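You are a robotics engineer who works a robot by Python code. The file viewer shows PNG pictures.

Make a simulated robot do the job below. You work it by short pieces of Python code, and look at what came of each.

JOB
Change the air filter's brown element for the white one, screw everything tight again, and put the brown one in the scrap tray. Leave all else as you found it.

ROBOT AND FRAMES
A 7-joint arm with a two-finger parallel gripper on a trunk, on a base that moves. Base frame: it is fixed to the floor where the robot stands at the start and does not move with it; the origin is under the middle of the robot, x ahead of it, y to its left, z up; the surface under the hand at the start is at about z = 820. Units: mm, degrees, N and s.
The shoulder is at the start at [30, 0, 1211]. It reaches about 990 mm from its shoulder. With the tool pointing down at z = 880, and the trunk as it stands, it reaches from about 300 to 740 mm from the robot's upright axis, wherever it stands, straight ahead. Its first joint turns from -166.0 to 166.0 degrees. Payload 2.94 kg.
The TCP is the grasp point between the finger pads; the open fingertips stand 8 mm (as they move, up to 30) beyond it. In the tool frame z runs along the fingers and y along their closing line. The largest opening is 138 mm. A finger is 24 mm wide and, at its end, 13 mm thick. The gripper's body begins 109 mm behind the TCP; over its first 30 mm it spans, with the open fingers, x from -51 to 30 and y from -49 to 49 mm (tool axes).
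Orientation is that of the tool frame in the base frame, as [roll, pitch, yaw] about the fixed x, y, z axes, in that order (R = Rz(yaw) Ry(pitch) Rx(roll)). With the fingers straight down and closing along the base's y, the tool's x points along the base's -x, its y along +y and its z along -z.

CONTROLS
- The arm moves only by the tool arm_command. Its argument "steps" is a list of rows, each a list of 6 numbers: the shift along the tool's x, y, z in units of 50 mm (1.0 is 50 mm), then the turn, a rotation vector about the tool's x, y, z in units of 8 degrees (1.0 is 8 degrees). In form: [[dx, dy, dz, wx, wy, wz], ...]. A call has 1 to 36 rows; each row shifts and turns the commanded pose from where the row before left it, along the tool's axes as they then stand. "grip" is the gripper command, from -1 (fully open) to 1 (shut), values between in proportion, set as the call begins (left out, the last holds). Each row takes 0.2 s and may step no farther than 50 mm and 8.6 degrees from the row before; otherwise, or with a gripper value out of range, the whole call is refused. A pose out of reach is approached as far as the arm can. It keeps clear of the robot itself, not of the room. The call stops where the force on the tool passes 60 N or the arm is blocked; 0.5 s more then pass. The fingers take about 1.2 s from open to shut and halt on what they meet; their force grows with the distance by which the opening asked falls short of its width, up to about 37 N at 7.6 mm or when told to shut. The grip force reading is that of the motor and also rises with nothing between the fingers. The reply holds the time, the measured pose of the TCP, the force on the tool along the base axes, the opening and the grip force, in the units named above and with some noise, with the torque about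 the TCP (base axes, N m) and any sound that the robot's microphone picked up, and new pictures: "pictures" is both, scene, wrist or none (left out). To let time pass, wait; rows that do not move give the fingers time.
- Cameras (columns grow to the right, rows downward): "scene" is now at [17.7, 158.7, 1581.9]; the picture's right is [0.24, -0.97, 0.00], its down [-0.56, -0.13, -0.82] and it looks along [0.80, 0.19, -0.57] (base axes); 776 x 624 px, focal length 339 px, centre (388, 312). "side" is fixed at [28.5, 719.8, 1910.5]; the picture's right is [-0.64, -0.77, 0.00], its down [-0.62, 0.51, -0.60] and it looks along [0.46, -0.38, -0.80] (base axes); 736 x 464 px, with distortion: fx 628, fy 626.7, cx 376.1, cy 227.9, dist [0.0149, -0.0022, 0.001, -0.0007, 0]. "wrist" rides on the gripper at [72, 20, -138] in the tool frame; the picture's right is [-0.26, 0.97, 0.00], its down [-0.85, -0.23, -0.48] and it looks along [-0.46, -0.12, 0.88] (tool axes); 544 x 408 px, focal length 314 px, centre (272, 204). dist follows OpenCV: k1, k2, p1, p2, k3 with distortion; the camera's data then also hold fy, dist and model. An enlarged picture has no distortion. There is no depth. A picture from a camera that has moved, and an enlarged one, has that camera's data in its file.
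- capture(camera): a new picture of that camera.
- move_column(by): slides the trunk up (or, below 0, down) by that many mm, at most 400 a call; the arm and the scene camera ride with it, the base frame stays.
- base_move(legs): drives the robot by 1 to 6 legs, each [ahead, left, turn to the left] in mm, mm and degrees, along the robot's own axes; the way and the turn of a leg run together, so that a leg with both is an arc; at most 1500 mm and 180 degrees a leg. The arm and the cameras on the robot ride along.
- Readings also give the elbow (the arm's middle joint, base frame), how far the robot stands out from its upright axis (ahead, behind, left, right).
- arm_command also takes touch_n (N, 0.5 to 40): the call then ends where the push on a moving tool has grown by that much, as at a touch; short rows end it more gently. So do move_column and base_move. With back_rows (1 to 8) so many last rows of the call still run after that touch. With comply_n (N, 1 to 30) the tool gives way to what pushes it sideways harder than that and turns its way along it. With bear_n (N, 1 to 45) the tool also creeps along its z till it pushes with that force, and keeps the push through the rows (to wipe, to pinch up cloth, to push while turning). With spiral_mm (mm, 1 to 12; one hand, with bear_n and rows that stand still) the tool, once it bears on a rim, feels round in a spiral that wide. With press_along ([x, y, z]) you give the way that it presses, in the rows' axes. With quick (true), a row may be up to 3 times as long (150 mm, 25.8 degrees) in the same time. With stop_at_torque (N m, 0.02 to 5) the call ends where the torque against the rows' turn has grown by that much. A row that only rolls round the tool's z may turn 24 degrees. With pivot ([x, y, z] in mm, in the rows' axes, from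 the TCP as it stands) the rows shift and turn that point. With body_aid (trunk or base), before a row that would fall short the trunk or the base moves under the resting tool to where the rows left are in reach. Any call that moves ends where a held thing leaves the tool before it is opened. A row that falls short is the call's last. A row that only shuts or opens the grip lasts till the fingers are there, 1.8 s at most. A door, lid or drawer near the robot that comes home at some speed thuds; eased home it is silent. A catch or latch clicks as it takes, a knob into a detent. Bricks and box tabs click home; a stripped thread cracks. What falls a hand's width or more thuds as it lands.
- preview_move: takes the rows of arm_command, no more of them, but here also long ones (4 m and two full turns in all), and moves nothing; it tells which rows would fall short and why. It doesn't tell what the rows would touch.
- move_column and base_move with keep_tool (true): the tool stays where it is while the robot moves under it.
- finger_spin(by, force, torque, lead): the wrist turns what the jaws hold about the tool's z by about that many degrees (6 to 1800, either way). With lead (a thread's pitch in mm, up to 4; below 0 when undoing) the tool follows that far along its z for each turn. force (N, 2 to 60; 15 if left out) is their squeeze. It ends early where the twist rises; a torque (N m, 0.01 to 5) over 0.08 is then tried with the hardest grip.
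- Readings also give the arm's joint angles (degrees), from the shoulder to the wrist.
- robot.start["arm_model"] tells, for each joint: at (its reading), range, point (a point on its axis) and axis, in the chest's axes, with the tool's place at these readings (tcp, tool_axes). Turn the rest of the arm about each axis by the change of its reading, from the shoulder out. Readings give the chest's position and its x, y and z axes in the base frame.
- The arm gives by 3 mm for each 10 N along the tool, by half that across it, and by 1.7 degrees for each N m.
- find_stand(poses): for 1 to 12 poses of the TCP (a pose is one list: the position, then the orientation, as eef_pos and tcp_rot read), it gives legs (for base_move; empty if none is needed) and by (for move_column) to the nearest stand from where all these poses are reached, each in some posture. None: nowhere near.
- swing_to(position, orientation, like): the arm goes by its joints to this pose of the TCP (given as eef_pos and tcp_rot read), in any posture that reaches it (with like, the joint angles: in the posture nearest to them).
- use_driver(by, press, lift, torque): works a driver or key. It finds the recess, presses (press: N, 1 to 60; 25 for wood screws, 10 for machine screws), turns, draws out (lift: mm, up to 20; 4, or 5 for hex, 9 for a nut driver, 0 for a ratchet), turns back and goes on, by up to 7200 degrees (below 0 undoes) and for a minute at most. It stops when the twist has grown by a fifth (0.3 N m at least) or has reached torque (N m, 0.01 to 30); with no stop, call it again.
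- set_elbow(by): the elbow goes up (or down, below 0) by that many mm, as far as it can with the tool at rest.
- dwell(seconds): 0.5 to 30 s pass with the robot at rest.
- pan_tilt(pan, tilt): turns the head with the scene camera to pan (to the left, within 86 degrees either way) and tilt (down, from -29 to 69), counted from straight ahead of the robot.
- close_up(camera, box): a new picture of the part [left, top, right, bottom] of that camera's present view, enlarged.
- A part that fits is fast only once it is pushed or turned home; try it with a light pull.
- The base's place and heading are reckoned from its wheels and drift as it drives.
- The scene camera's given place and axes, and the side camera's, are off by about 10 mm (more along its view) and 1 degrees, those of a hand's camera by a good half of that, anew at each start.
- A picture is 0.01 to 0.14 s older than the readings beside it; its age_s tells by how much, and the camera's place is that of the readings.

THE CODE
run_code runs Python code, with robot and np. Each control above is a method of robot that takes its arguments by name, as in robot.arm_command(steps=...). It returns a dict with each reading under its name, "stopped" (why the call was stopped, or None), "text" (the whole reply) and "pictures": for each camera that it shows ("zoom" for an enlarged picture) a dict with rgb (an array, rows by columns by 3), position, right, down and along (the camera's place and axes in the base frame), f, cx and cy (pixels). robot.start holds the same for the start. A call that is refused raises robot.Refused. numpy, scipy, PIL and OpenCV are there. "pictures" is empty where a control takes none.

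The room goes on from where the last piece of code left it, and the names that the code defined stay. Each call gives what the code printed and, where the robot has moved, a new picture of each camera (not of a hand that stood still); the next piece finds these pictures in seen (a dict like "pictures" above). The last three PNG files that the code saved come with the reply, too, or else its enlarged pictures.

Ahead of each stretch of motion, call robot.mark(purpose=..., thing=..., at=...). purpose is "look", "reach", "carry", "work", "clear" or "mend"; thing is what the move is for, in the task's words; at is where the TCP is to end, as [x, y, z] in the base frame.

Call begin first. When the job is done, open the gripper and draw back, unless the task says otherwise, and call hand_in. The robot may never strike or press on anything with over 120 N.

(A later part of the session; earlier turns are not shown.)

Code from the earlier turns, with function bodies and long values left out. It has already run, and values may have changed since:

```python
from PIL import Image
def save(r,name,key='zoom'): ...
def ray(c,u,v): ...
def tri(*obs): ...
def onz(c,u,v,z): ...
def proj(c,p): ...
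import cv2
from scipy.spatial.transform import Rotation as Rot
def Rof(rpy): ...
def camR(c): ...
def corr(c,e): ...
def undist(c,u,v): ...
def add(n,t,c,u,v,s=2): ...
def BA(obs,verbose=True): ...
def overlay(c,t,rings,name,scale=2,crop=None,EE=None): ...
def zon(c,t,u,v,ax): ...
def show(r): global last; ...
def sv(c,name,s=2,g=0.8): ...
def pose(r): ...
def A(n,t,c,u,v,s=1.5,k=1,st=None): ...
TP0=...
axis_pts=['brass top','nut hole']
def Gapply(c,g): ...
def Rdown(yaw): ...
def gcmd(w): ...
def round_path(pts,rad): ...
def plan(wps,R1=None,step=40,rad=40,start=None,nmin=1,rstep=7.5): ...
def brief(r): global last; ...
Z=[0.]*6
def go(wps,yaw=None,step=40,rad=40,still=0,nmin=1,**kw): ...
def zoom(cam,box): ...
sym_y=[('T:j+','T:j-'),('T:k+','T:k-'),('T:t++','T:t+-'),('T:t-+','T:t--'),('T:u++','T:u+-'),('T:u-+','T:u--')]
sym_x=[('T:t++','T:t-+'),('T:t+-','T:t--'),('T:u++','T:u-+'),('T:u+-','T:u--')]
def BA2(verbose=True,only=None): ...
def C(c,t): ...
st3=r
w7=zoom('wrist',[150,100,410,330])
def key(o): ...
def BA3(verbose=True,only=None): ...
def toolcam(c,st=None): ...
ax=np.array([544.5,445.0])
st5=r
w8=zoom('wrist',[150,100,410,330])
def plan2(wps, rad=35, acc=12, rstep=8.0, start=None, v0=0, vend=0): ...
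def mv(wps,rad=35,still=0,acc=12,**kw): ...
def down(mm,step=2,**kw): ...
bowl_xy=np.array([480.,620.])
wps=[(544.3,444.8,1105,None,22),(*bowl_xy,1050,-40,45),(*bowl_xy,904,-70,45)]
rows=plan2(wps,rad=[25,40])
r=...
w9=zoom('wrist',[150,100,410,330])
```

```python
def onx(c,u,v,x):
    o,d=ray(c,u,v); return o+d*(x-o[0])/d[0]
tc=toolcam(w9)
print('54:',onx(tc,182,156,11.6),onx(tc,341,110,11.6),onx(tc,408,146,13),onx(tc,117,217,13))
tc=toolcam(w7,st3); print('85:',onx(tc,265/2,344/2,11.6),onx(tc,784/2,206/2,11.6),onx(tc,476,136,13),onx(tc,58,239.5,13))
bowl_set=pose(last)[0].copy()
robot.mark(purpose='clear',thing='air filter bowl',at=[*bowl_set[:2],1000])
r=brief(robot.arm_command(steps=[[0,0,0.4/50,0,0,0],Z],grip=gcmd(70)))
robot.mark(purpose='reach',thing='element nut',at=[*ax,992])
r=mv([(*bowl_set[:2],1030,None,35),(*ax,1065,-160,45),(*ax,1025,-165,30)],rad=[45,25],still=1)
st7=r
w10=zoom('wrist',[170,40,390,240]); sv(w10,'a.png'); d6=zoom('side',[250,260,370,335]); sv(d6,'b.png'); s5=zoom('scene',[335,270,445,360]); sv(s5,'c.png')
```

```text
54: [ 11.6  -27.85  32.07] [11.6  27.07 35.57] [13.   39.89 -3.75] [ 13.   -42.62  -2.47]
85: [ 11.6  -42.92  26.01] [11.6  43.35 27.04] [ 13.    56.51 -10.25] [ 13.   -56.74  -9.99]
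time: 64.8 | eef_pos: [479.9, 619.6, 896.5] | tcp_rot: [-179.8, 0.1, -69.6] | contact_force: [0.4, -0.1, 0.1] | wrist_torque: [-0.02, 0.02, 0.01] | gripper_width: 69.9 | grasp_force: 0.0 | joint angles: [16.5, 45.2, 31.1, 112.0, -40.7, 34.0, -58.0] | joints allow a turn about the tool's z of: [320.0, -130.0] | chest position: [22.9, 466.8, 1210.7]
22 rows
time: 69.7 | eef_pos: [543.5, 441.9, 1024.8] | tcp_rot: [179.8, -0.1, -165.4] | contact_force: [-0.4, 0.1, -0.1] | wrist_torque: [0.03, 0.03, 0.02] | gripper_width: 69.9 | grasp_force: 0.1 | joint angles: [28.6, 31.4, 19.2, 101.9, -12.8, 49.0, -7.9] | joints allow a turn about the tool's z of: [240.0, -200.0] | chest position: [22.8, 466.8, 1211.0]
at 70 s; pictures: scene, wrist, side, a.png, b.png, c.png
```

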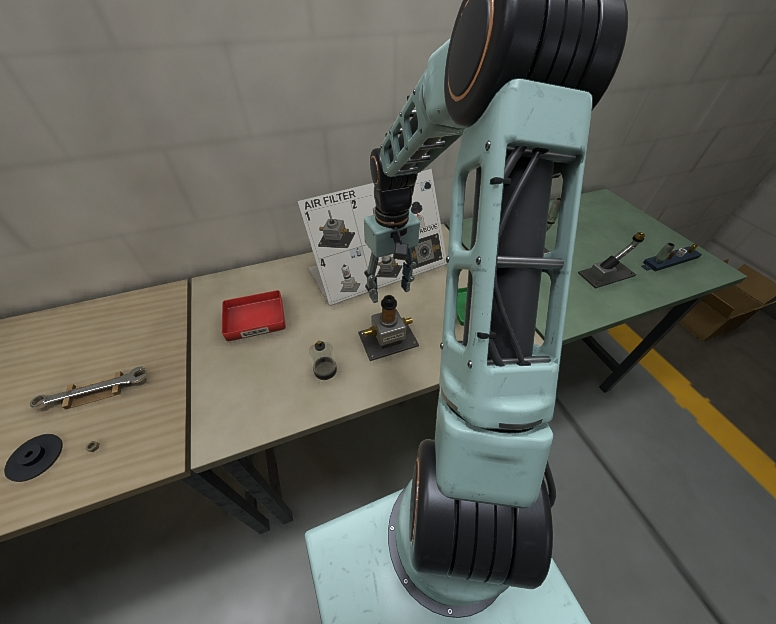

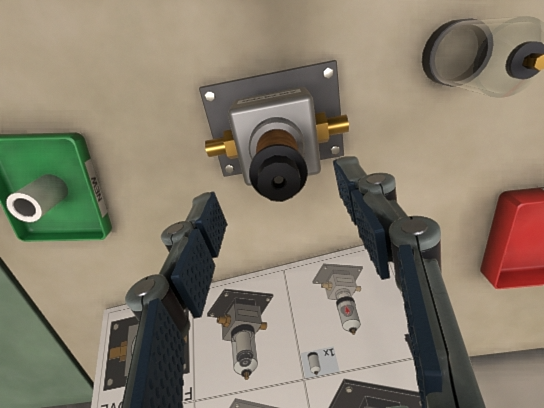

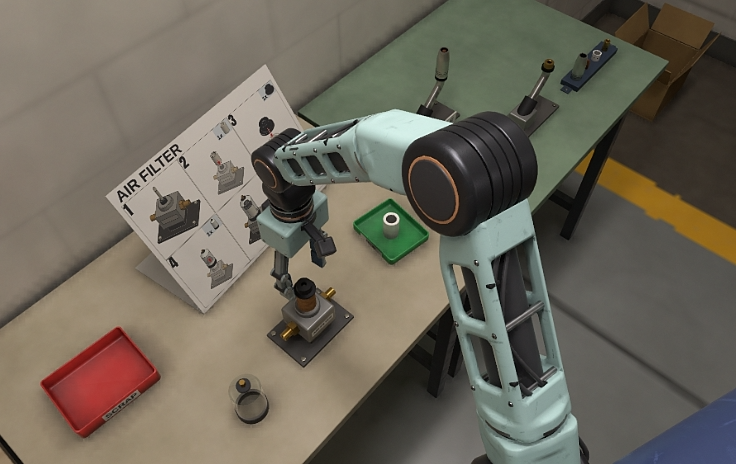

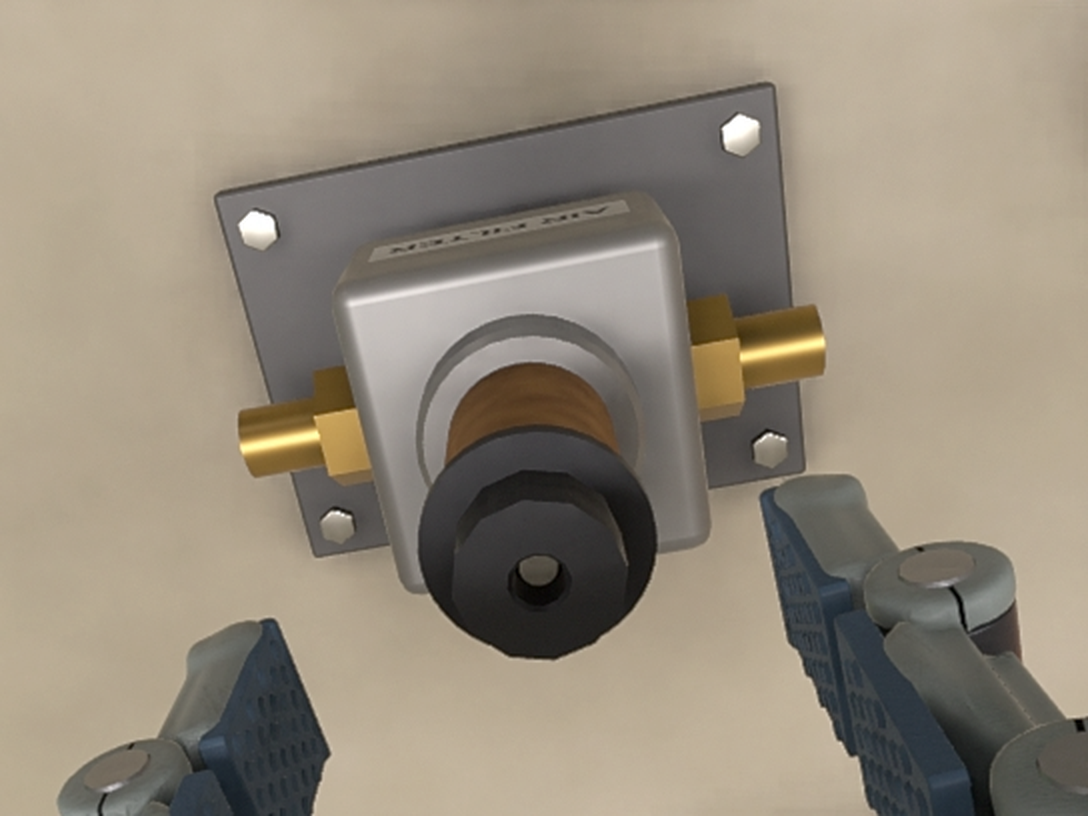

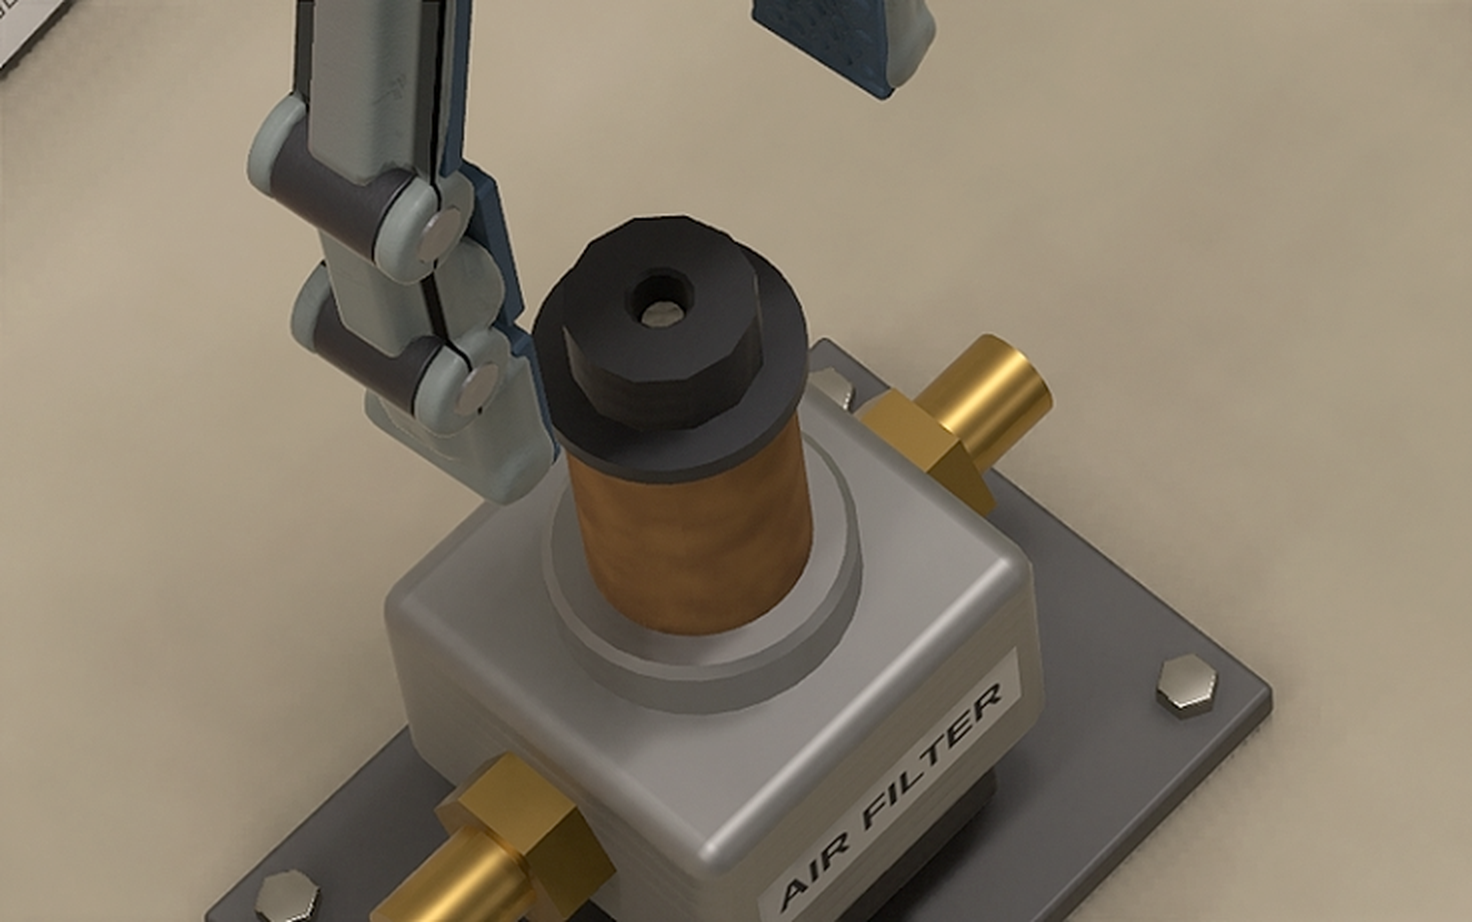

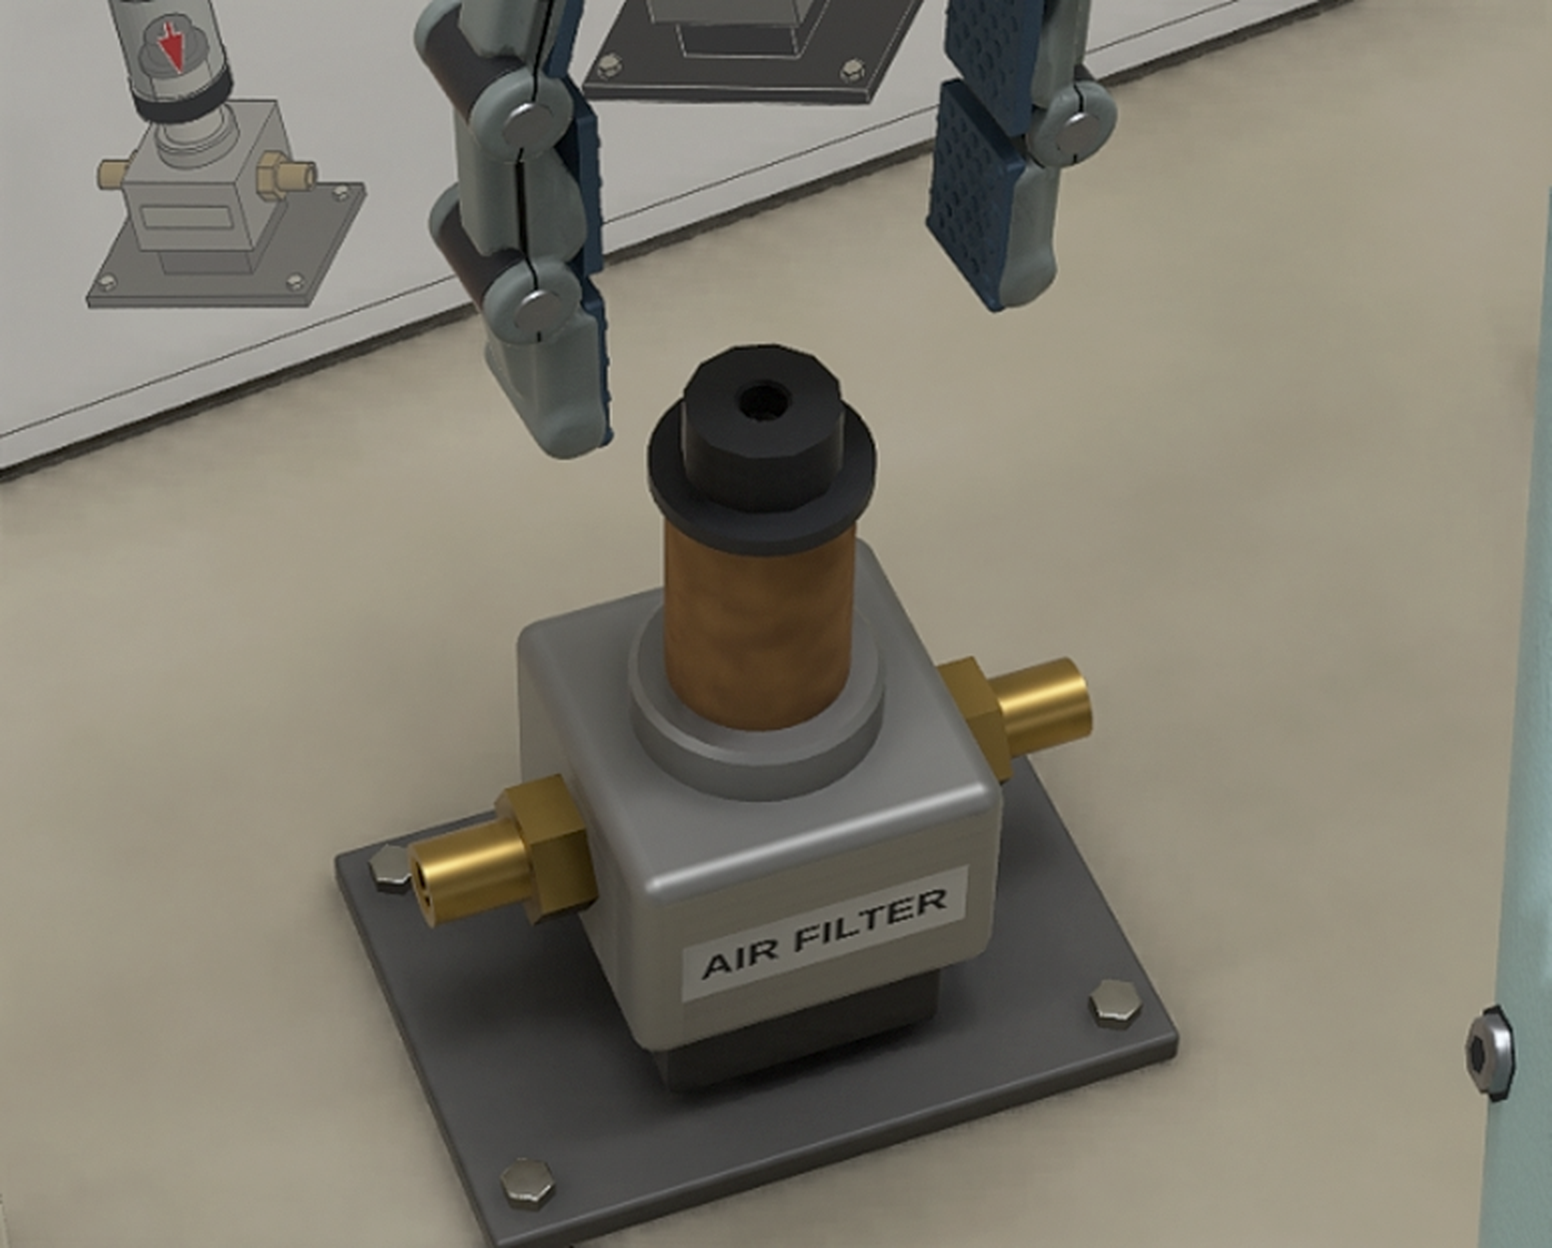

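```python
for n,u,v in [('bolt FR',258,230),('bolt FL',740,135),('bolt BL',770,449),('nut hole',540,581),('plate FR top',215,195),('plate FL top',775,84),('plate BL top',805,472),('T:n+',937,567),('T:n-',117,769),('T:v+-',275,620),('T:v--',331,756),('T:v++',759,492),('stud',539,567)]: A(n,'wrist',w10,u,v,1.0 if 'bolt' in n or 'nut' in n else 1.5,2)
for n,u,v in [('T:n+',480,388),('T:v+-',885,100),('T:v--',751,16),('nut hole',660,298),('stud',663,322)]: A(n,'side',d6,u,v,1.5,2)
for n,u,v in [('T:n+',538,310),('T:n-',1078,132),('T:v+-',995,311),('T:v--',926,226),('T:v++',614,441),('nut hole',763,400),('bolt FR',1115,999),('bolt FL',527,1179),('bolt BL',391,863)]: A(n,'scene',s5,u,v,1.5,2)
A('bolt FL','wrist',w8,165,137,1.5,1,st=st5)
TP0.update({'T:n+':(13,49,-6),'T:n-':(13,-49,-6),'T:v+-':(11.6,-35,30),'T:v--':(-11.6,-35,30),'T:v++':(11.6,35,30)})
sym_y+=[('T:n+','T:n-'),('T:v++','T:v+-')]; sym_x+=[('T:v+-','T:v--')]; axis_pts.append('stud')
E,P,G=BA3(only=['T:n','T:v','T:u','bolt','brass','nut','white','stud'])
c=C(d6,'side'); zt=P['nut hole'][2]
V=np.array([onz(c,u/2,v/2,zt) for u,v in [(640,218),(688,216),(731,237),(756,274),(756,316),(731,357),(686,380),(636,383),(593,362),(567,325),(565,282),(592,244)]])
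d=V[:,:2]-V[:,:2].mean(0); print(V.mean(0),np.linalg.norm(d,axis=1),np.degrees(np.arctan2(d[:,1],d[:,0]))%30)
def ov(c,cc,rings,name,scale=2,crop=None):
    im=cv2.resize(c['rgb'],None,fx=scale,fy=scale,interpolation=cv2.INTER_CUBIC).copy()
    im=np.clip((im/255.)**0.6*255,0,255).astype(np.uint8)
    cols=[(255,0,0),(0,255,0),(0,120,255),(255,255,0),(255,0,255),(0,255,255)]
    for i,(x,y,z,r) in enumerate(rings):
        for a in np.linspace(0,2*np.pi,int(max(12,r*3)),endpoint=False):
            q=proj(cc,[x+r*np.cos(a),y+r*np.sin(a),z])*scale
            cv2.circle(im,(int(round(q[0])),int(round(q[1]))),1,cols[i%6],-1)
    if crop: im=im[crop[1]*scale:crop[3]*scale,crop[0]*scale:crop[2]*scale]
    Image.fromarray(im).save(name)
a2=P['nut hole'][:2]
rings=[(*a2,zt,14),(*a2,zt-14,20),(*a2,zt-18,20),(*a2,zt-68,17),(*a2,zt-68,22),(*a2,zt-80,23.5)]
ov(s5,C(s5,'scene'),rings,'a.png',3,(270,150,500,420));ov(w10,C(w10,'wrist'),rings,'b.png',3,(160,120,380,350))
```

```text
{'scene': array([ 4.95,  9.15, -3.66, -0.12,  0.31, -0.62]), 'side': array([-3.91, -8.94, -3.63, -0.44,  0.34, -0.12]), 'wrist': array([-3.11, -8.72, -3.45,  0.03, -0.14,  0.57])} [-6.01 -2.23  0.21  0.    0.   -0.13]
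[ 414.2   14.7 1103.2] [ 0.24  0.15  0.27  0.    0.07 -0.03]
[ 427.9  554.3 1102.5] [-0.11  0.12  0.21 -0.03 -0.04 -0.02]
[ 543.5  441.9 1024.8] [-0.48  0.54 -1.46 -0.08  0.03  0.03]
[544.  444.6 988.1] [-0.63 -0.06  0.22  0.    0.06  0.02]
[ 545.2  446.2 1055.8] [ 0.36 -1.3   0.26  0.08 -0.07 -0.02]
[545.3 446.3 974.4] [ 0.46  0.22 -0.21  0.    0.02  0.  ]
T:n+ [11.46 49.   -7.25] [0.71 0.37 1.34] [[-3.7, 0.4], [-0.3, -0.7], [-0.1, 1.2]]
T:n- [ 11.42 -48.84  -7.22] [0.73 0.39 1.33] [[-2.0, 0.6], [0.5, 0.7]]
T:u++ [11.89 43.37 29.2 ] [0.3  0.25 0.79] [[0.1, 2.8], [-0.6, 0.1], [-0.5, 0.2], [0.0, 1.5]]
T:u+- [ 11.88 -43.45  29.23] [0.29 0.27 0.8 ] [[1.3, 1.2], [-0.1, -0.3], [0.4, 1.5]]
T:u-+ [-11.8   43.41  29.25] [0.31 0.27 0.8 ] [[0.3, 1.4]]
T:u-- [-11.8  -43.46  29.25] [0.29 0.28 0.8 ] [[1.2, 0.4], [-0.1, -0.3]]
T:v++ [11.73 34.59 26.94] [0.4  0.67 1.03] [[-4.1, -0.6], [2.9, -1.6]]
T:v+- [ 11.78 -34.26  26.92] [0.37 0.5  1.02] [[-1.8, -1.9], [0.7, -0.4], [-1.0, -0.3]]
T:v-- [-11.97 -34.14  26.91] [0.38 0.5  1.02] [[-1.5, -1.9], [1.7, 0.5], [0.1, -1.1]]
bolt BL [574.45 510.84 828.87] [0.83 0.62 1.38] [[-0.2, 0.7], [0.2, -0.0], [0.3, 0.3], [0.6, -0.3], [-0.1, -0.7], [0.3, 0.5], [0.9, 0.3]]
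bolt FL [495.39 497.64 828.88] [0.7  0.56 1.36] [[0.3, -0.4], [0.1, -0.5], [-0.3, 0.0], [-0.0, 0.2], [-0.0, 0.0], [0.2, 0.3], [0.5, -0.0], [0.1, 0.2], [0.0, 1.1]]
bolt FR [514.83 379.05 828.95] [0.73 0.61 1.37] [[0.4, -0.3], [-0.0, -0.3], [0.6, -0.5], [0.0, 0.3], [0.5, -0.2], [-0.3, -0.3], [0.7, 0.3]]
boltS [ 625.39 -243.98  830.61] [3.42 3.38 4.5 ] [[0.1, -0.1], [0.0, 0.2]]
brass top [ 544.46  444.87 1015.67] [0.73 0.52 1.08] [[-0.7, 0.7], [-0.1, 0.1], [-0.7, 0.1], [0.8, 1.0], [-0.1, 0.2], [-0.1, -0.6], [0.2, -0.6]]
nut hole [544.49 444.92 977.28] [0.71 0.52 1.14] [[0.4, 0.2], [-1.0, -0.4], [0.3, 0.1], [-0.4, -0.2], [-1.2, 0.0], [0.1, -0.1], [-0.4, 0.6]]
stud [544.51 445.03 971.03] [0.77 0.57 1.55] [[-0.5, -0.6], [0.1, -0.4]]
white top [615.34 179.76 871.44] [1.08 1.08 1.45] [[0.4, -0.3], [-0.2, 0.1], [0.1, -0.4], [0.0, 0.1], [-0.1, -0.1]]
[544.14 444.9  977.28] [14.1  14.15 13.86 13.79 13.82 14.09 13.94 14.03 13.73 13.83 14.23 13.98] [6.76 8.69 8.63 7.97 8.75 7.87 8.18 9.05 9.14 8.3  8.82 9.34]
at 70 s; pictures: a.png, b.png
```

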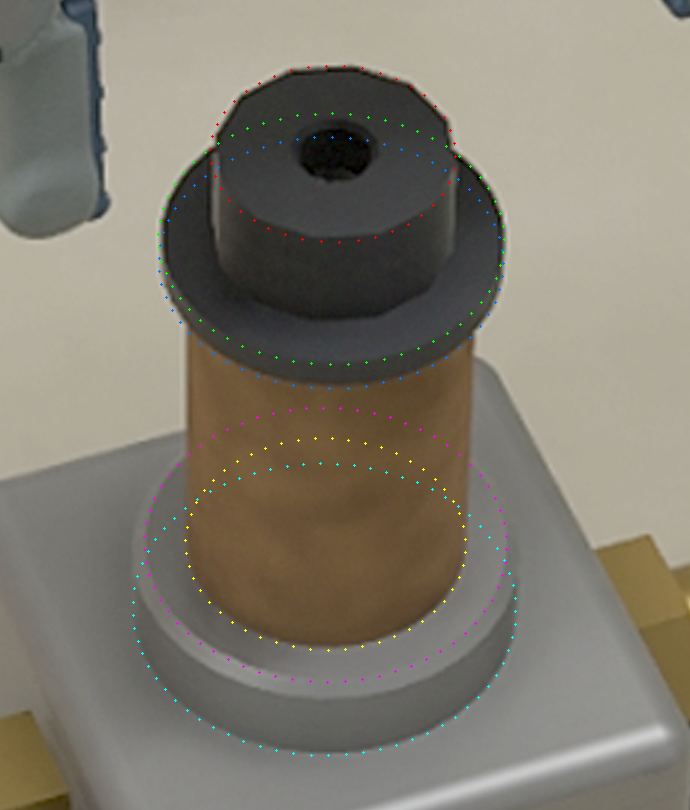

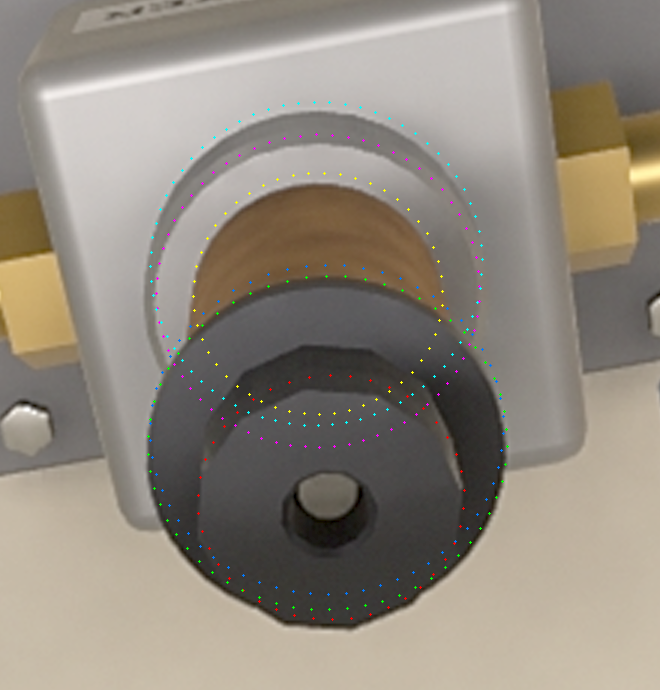

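```python
ax=np.array([544.6,444.8])
r=mv([(*ax,997,173.4,30)],still=1,grip=gcmd(36)); st8=r
w11=zoom('wrist',[200,100,360,240]); sv(w11,'a.png',g=.6); d7=zoom('side',[250,260,370,335]); sv(d7,'b.png',g=.6); s6=zoom('scene',[335,270,445,360]); sv(s6['rgb'][30:400,200:570],'c.png',3,g=.6)
tc=toolcam(w11); print(proj(tc,[0,0,pose(r)[0][2]-977.3])*2)
```

```text
8 rows
time: 71.4 | eef_pos: [544.4, 448.3, 996.6] | tcp_rot: [-179.7, 0.0, 173.6] | contact_force: [-0.3, 0.3, 0.2] | wrist_torque: [0.06, 0.0, 0.0] | gripper_width: 35.6 | grasp_force: 0.1 | joint angles: [23.1, 33.3, 12.9, 103.0, -10.5, 44.8, 12.0] | joints allow a turn about the tool's z of: [220.0, -220.0] | chest position: [22.9, 466.9, 1211.0]
[538.5 604. ]
at 71 s; pictures: scene, wrist, side, a.png, b.png, c.png
```

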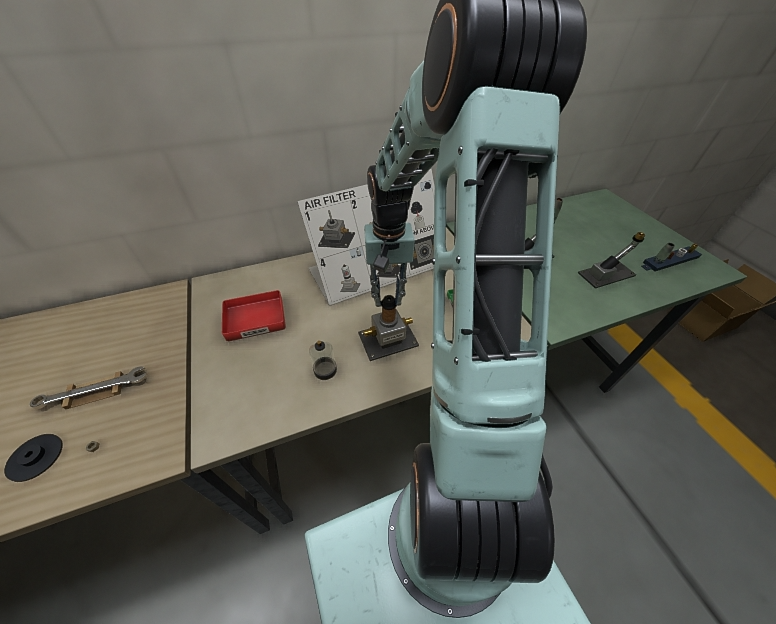

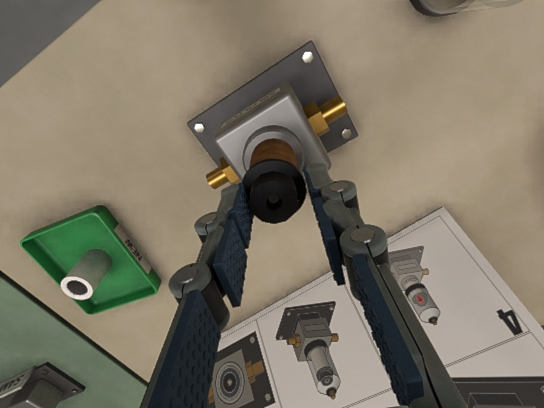

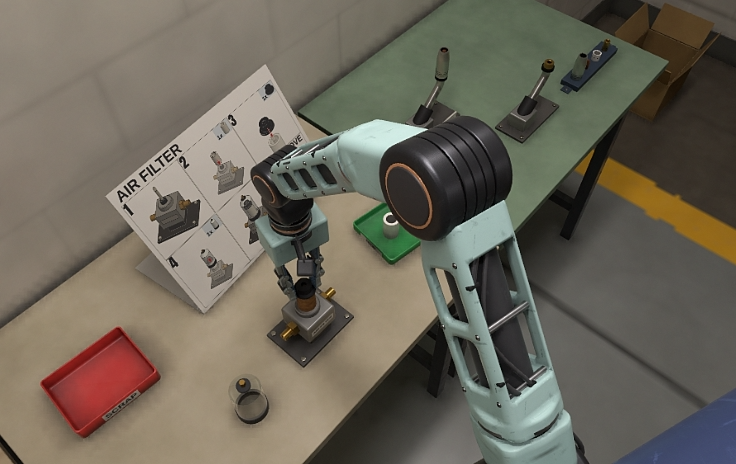

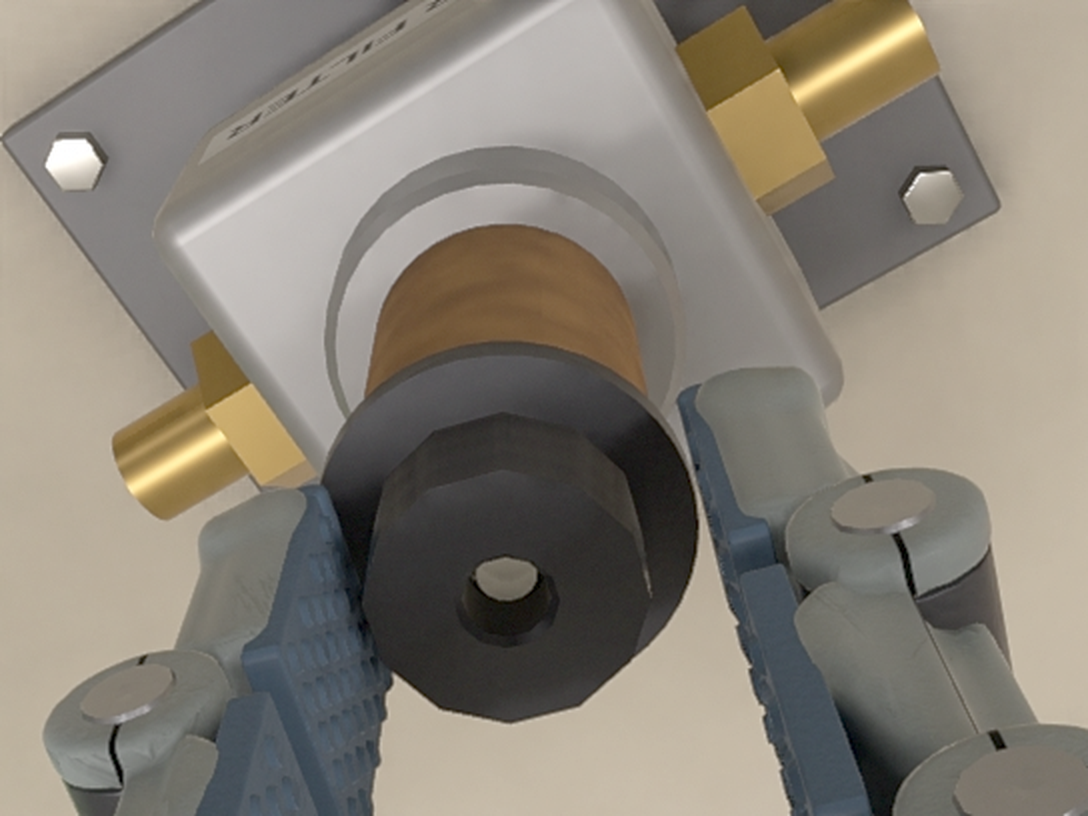

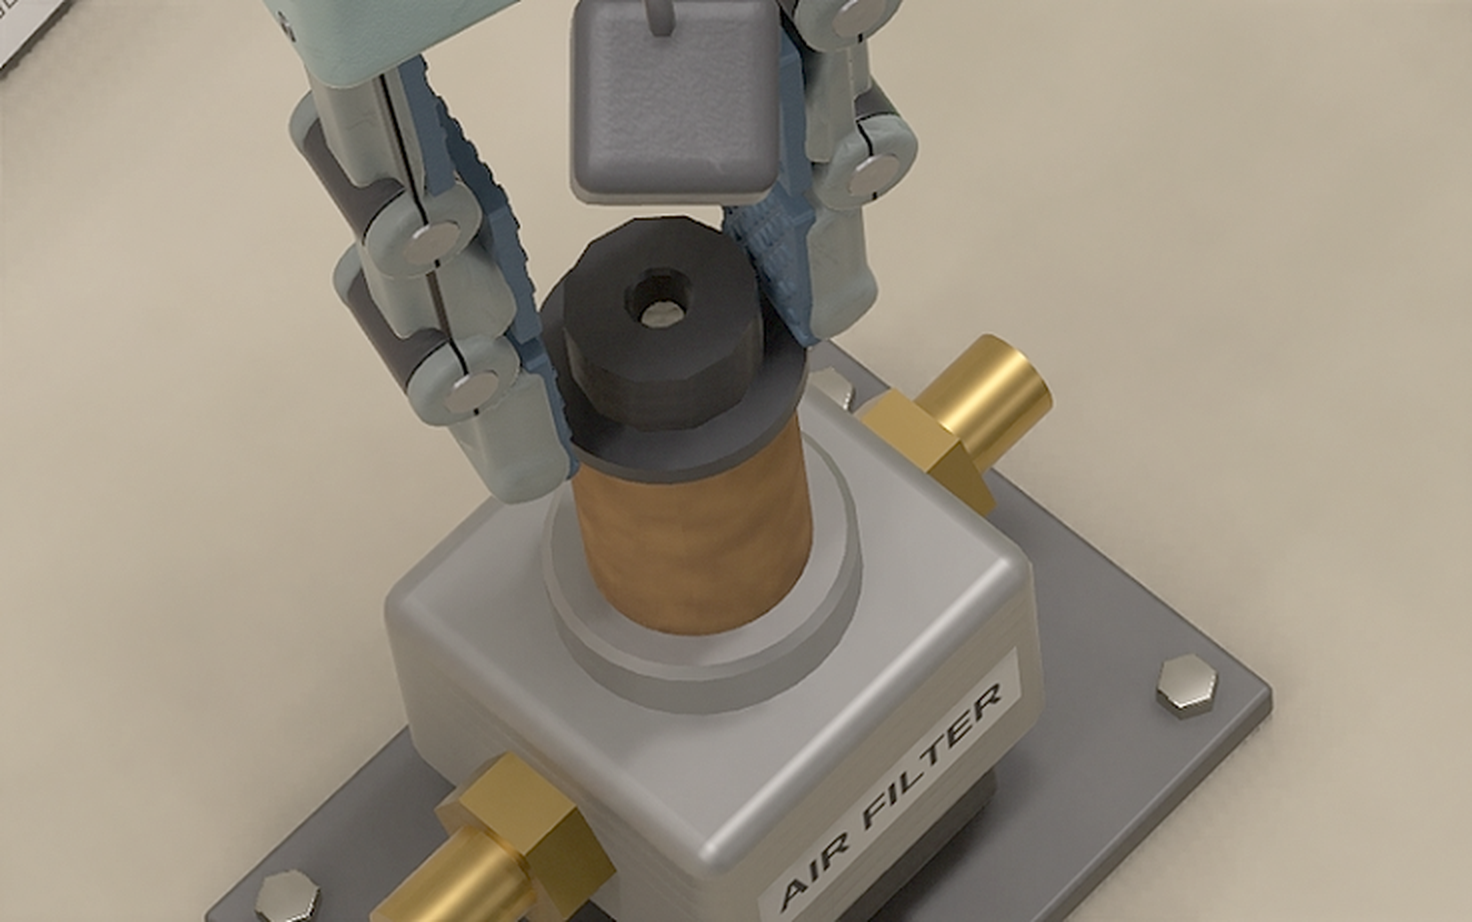

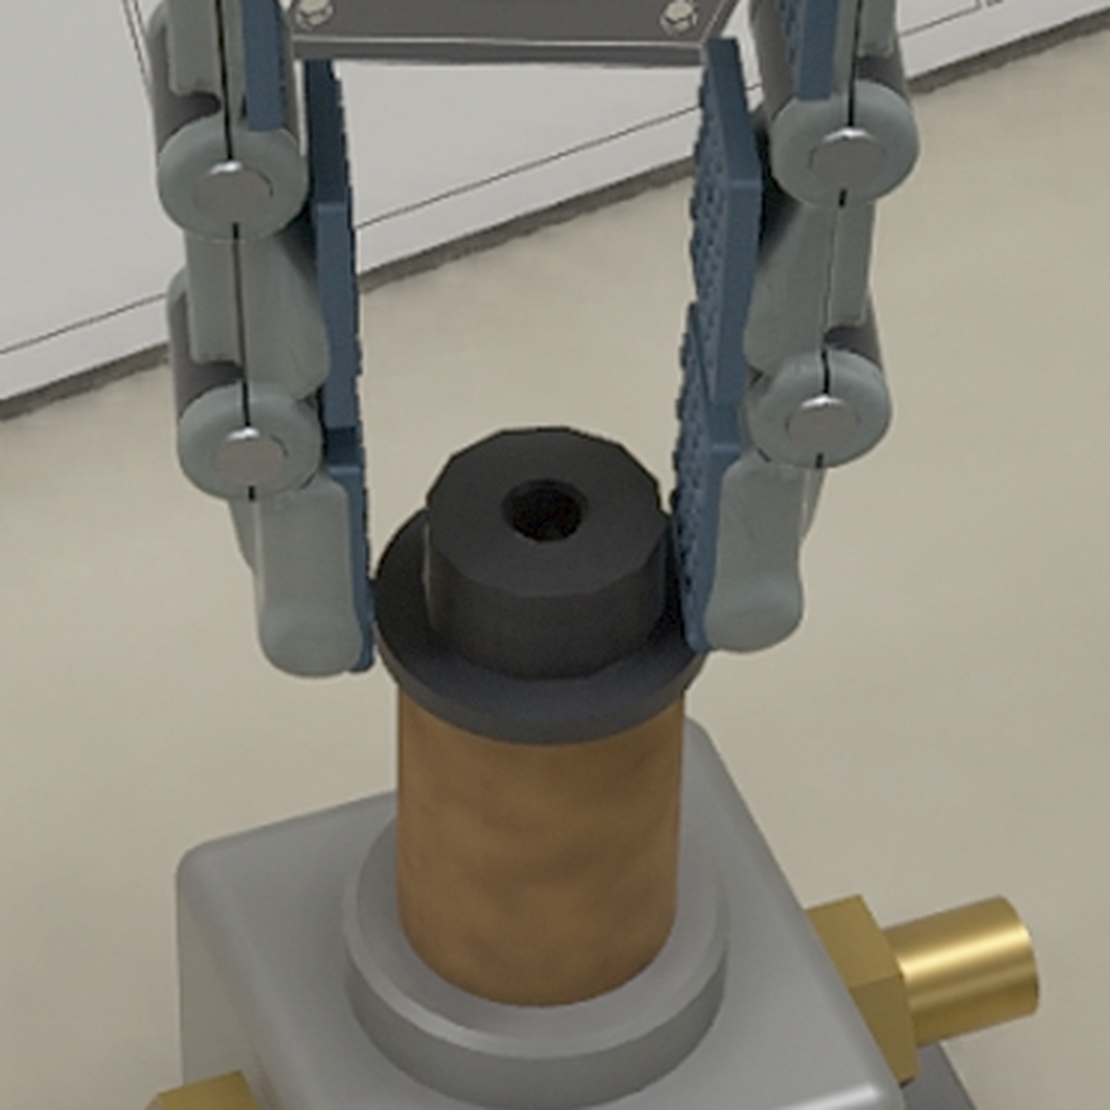

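```python
cs,cd,cw=C(s6,'scene'),C(d7,'side'),C(w11,'wrist')
for n,a,b,c in [('tip+',(372,666),(579,472),(677,396)),('tip-',(695,652),(803,347),(326,487)),('j+',(251,455),(473,391),(883,505)),('j-',(823,423),(874,176),(127,692)),('hole',(544,510),(660,298),(508,601))]:
    print(n,tri((cs,200+a[0]/3,30+a[1]/3),(cd,b[0]/2,b[1]/2)),tri((cs,200+a[0]/3,30+a[1]/3),(cw,c[0]/2,c[1]/2)))
print(onz(tc,254,300.5,19.3), onz(tc,254,300.5,18.3))
```

```text
tip+ (array([534.8 , 467.07, 966.04]), [0.4, 0.4]) (array([532.57, 467.31, 968.73]), [0.1, 0.1])
tip- (array([532.36, 429.72, 963.48]), [0.3, 0.3]) (array([529.49, 430.78, 966.57]), [0.6, 0.6])
j+ (array([ 535.17,  480.38, 1002.48]), [0.4, 0.4]) (array([ 531.09,  480.94, 1007.04]), [0.2, 0.2])
j- (array([ 527.27,  417.58, 1003.51]), [0.3, 0.3]) (array([ 525.42,  418.29, 1005.06]), [0.6, 0.6])
hole (array([544.01, 445.11, 978.2 ]), [0.1, 0.1]) (array([540.88, 446.05, 981.51]), [0.4, 0.4])
[ 1.14 -2.76 19.3 ] [ 1.65 -2.62 18.3 ]
at 71 s; pictures: none, as the robot has not moved
```

```python
def rel(d,n=1,still=0,yaw=0,**kw):
    p,R=pose(last); row=[float(x) for x in np.r_[R.T@np.array(d,float)/n/50,0,0,-yaw/n/8]]
    return brief(robot.arm_command(steps=[row]*n+[Z]*still,**kw))
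r=rel([-0.6,-2.7,0.2],still=3,grip=gcmd(22)); st9=r
w12=zoom('wrist',[200,100,360,240]); sv(w12,'a.png',g=.6)
```

```text
time: 72.5 | eef_pos: [543.6, 445.7, 996.0] | tcp_rot: [-179.7, 0.0, 173.6] | contact_force: [0.5, 0.1, -0.9] | mean force: [0.15, 0.28, -0.02] | wrist_torque: [-0.01, -0.01, 0.01] | gripper_width: 27.1 | grasp_force: 21.5 | joint angles: [23.3, 33.3, 12.9, 103.1, -10.5, 44.7, 11.8] | joints allow a turn about the tool's z of: [220.0, -220.0] | chest position: [22.9, 466.9, 1211.0]
at 73 s; pictures: scene, wrist, side, a.png
```

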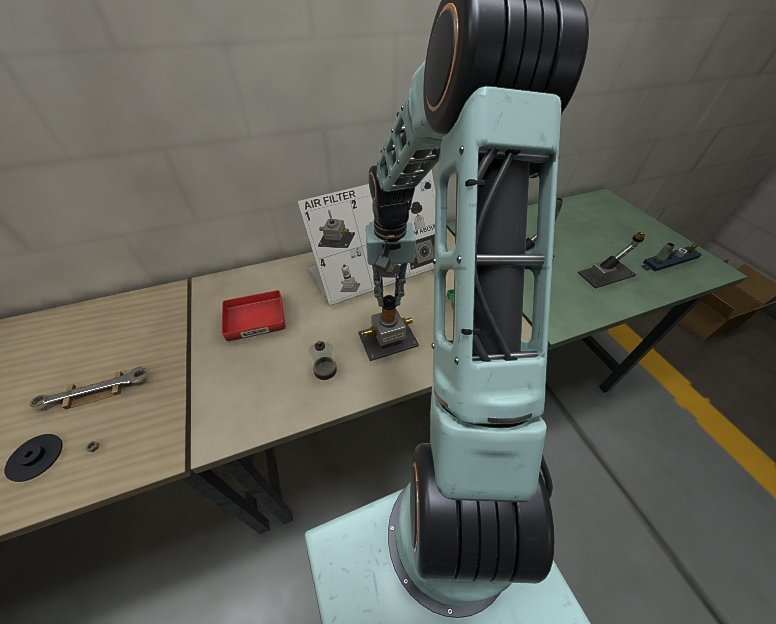

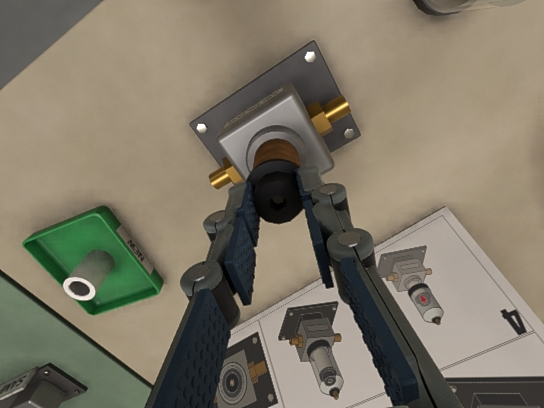

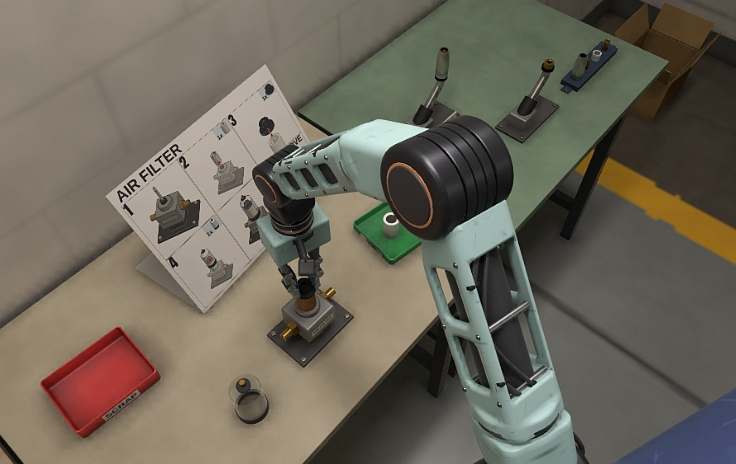

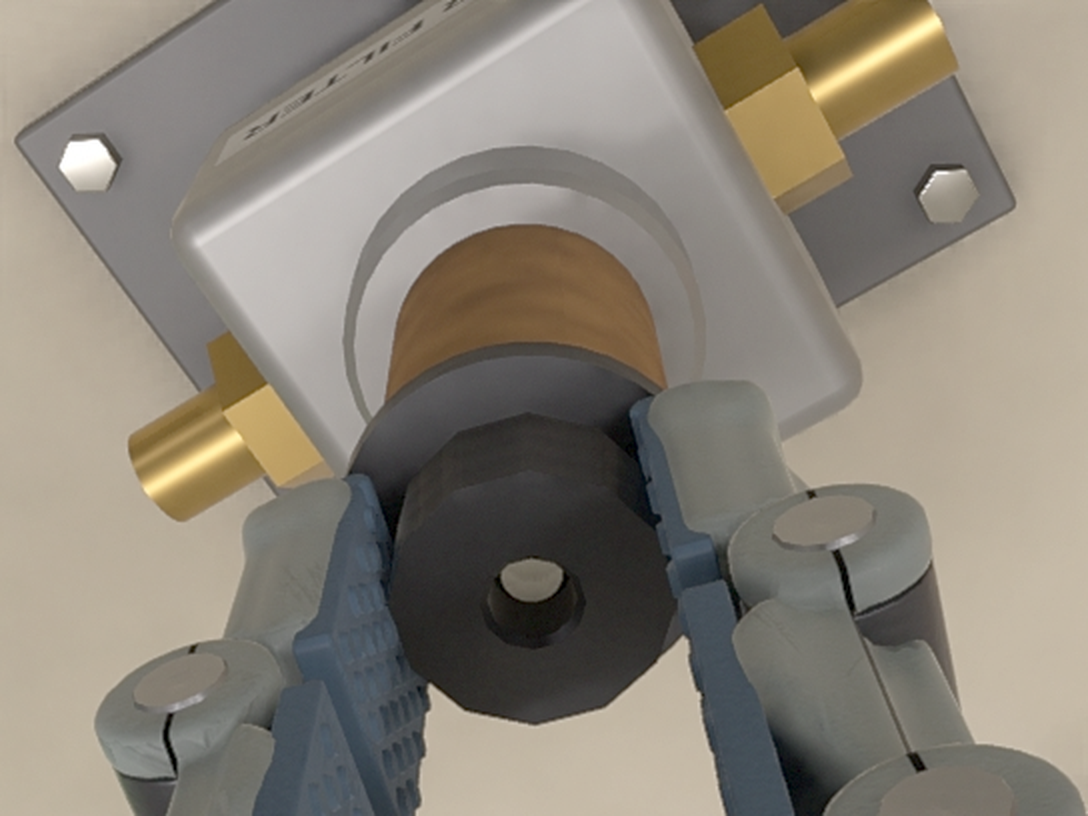

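```python
robot.mark(purpose='work',thing='element nut',at=[543.6,445.7,1008])
r=brief(robot.arm_command(steps=[Z,[0,0,0,0,0,-2/8],[0,0,0,0,0,-3/8]],grip=1))
r=brief(robot.finger_spin(by=-1800,force=20,torque=0.5,lead=-1.5)); st10=r
w13=zoom('wrist',[200,100,360,240]); sv(w13,'a.png',g=.6); d8=zoom('side',[250,260,370,335]); sv(d8,'b.png',g=.6); s7=zoom('scene',[335,270,445,360]); sv(s7['rgb'][30:400,200:570],'c.png',3,g=.6)
```

```text
time: 73.5 | eef_pos: [543.6, 445.7, 996.0] | tcp_rot: [-179.6, 0.1, 178.3] | contact_force: [0.6, 2.8, 1.0] | wrist_torque: [0.01, -0.04, -0.05] | gripper_width: 27.1 | grasp_force: 35.7 | joint angles: [24.2, 33.4, 14.0, 103.1, -11.3, 44.8, 7.5] | joints allow a turn about the tool's z of: [220.0, -220.0] | chest position: [22.9, 467.0, 1211.0]
time: 123.8 | eef_pos: [545.4, 443.5, 1007.5] | tcp_rot: [179.8, -0.3, 20.2] | contact_force: [1.0, 0.5, -0.7] | wrist_torque: [0.01, -0.01, 0.01] | gripper_width: 27.1 | grasp_force: 36.7 | joint angles: [53.9, 45.6, 56.4, 102.6, -45.2, 57.2, -168.9] | chest position: [22.9, 466.4, 1209.2] | fingers rolled: -1460.0 | strokes: 9 | stopped: it has come off its thread and is still held
at 124 s; pictures: scene, wrist, side, a.png, b.png, c.png
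```

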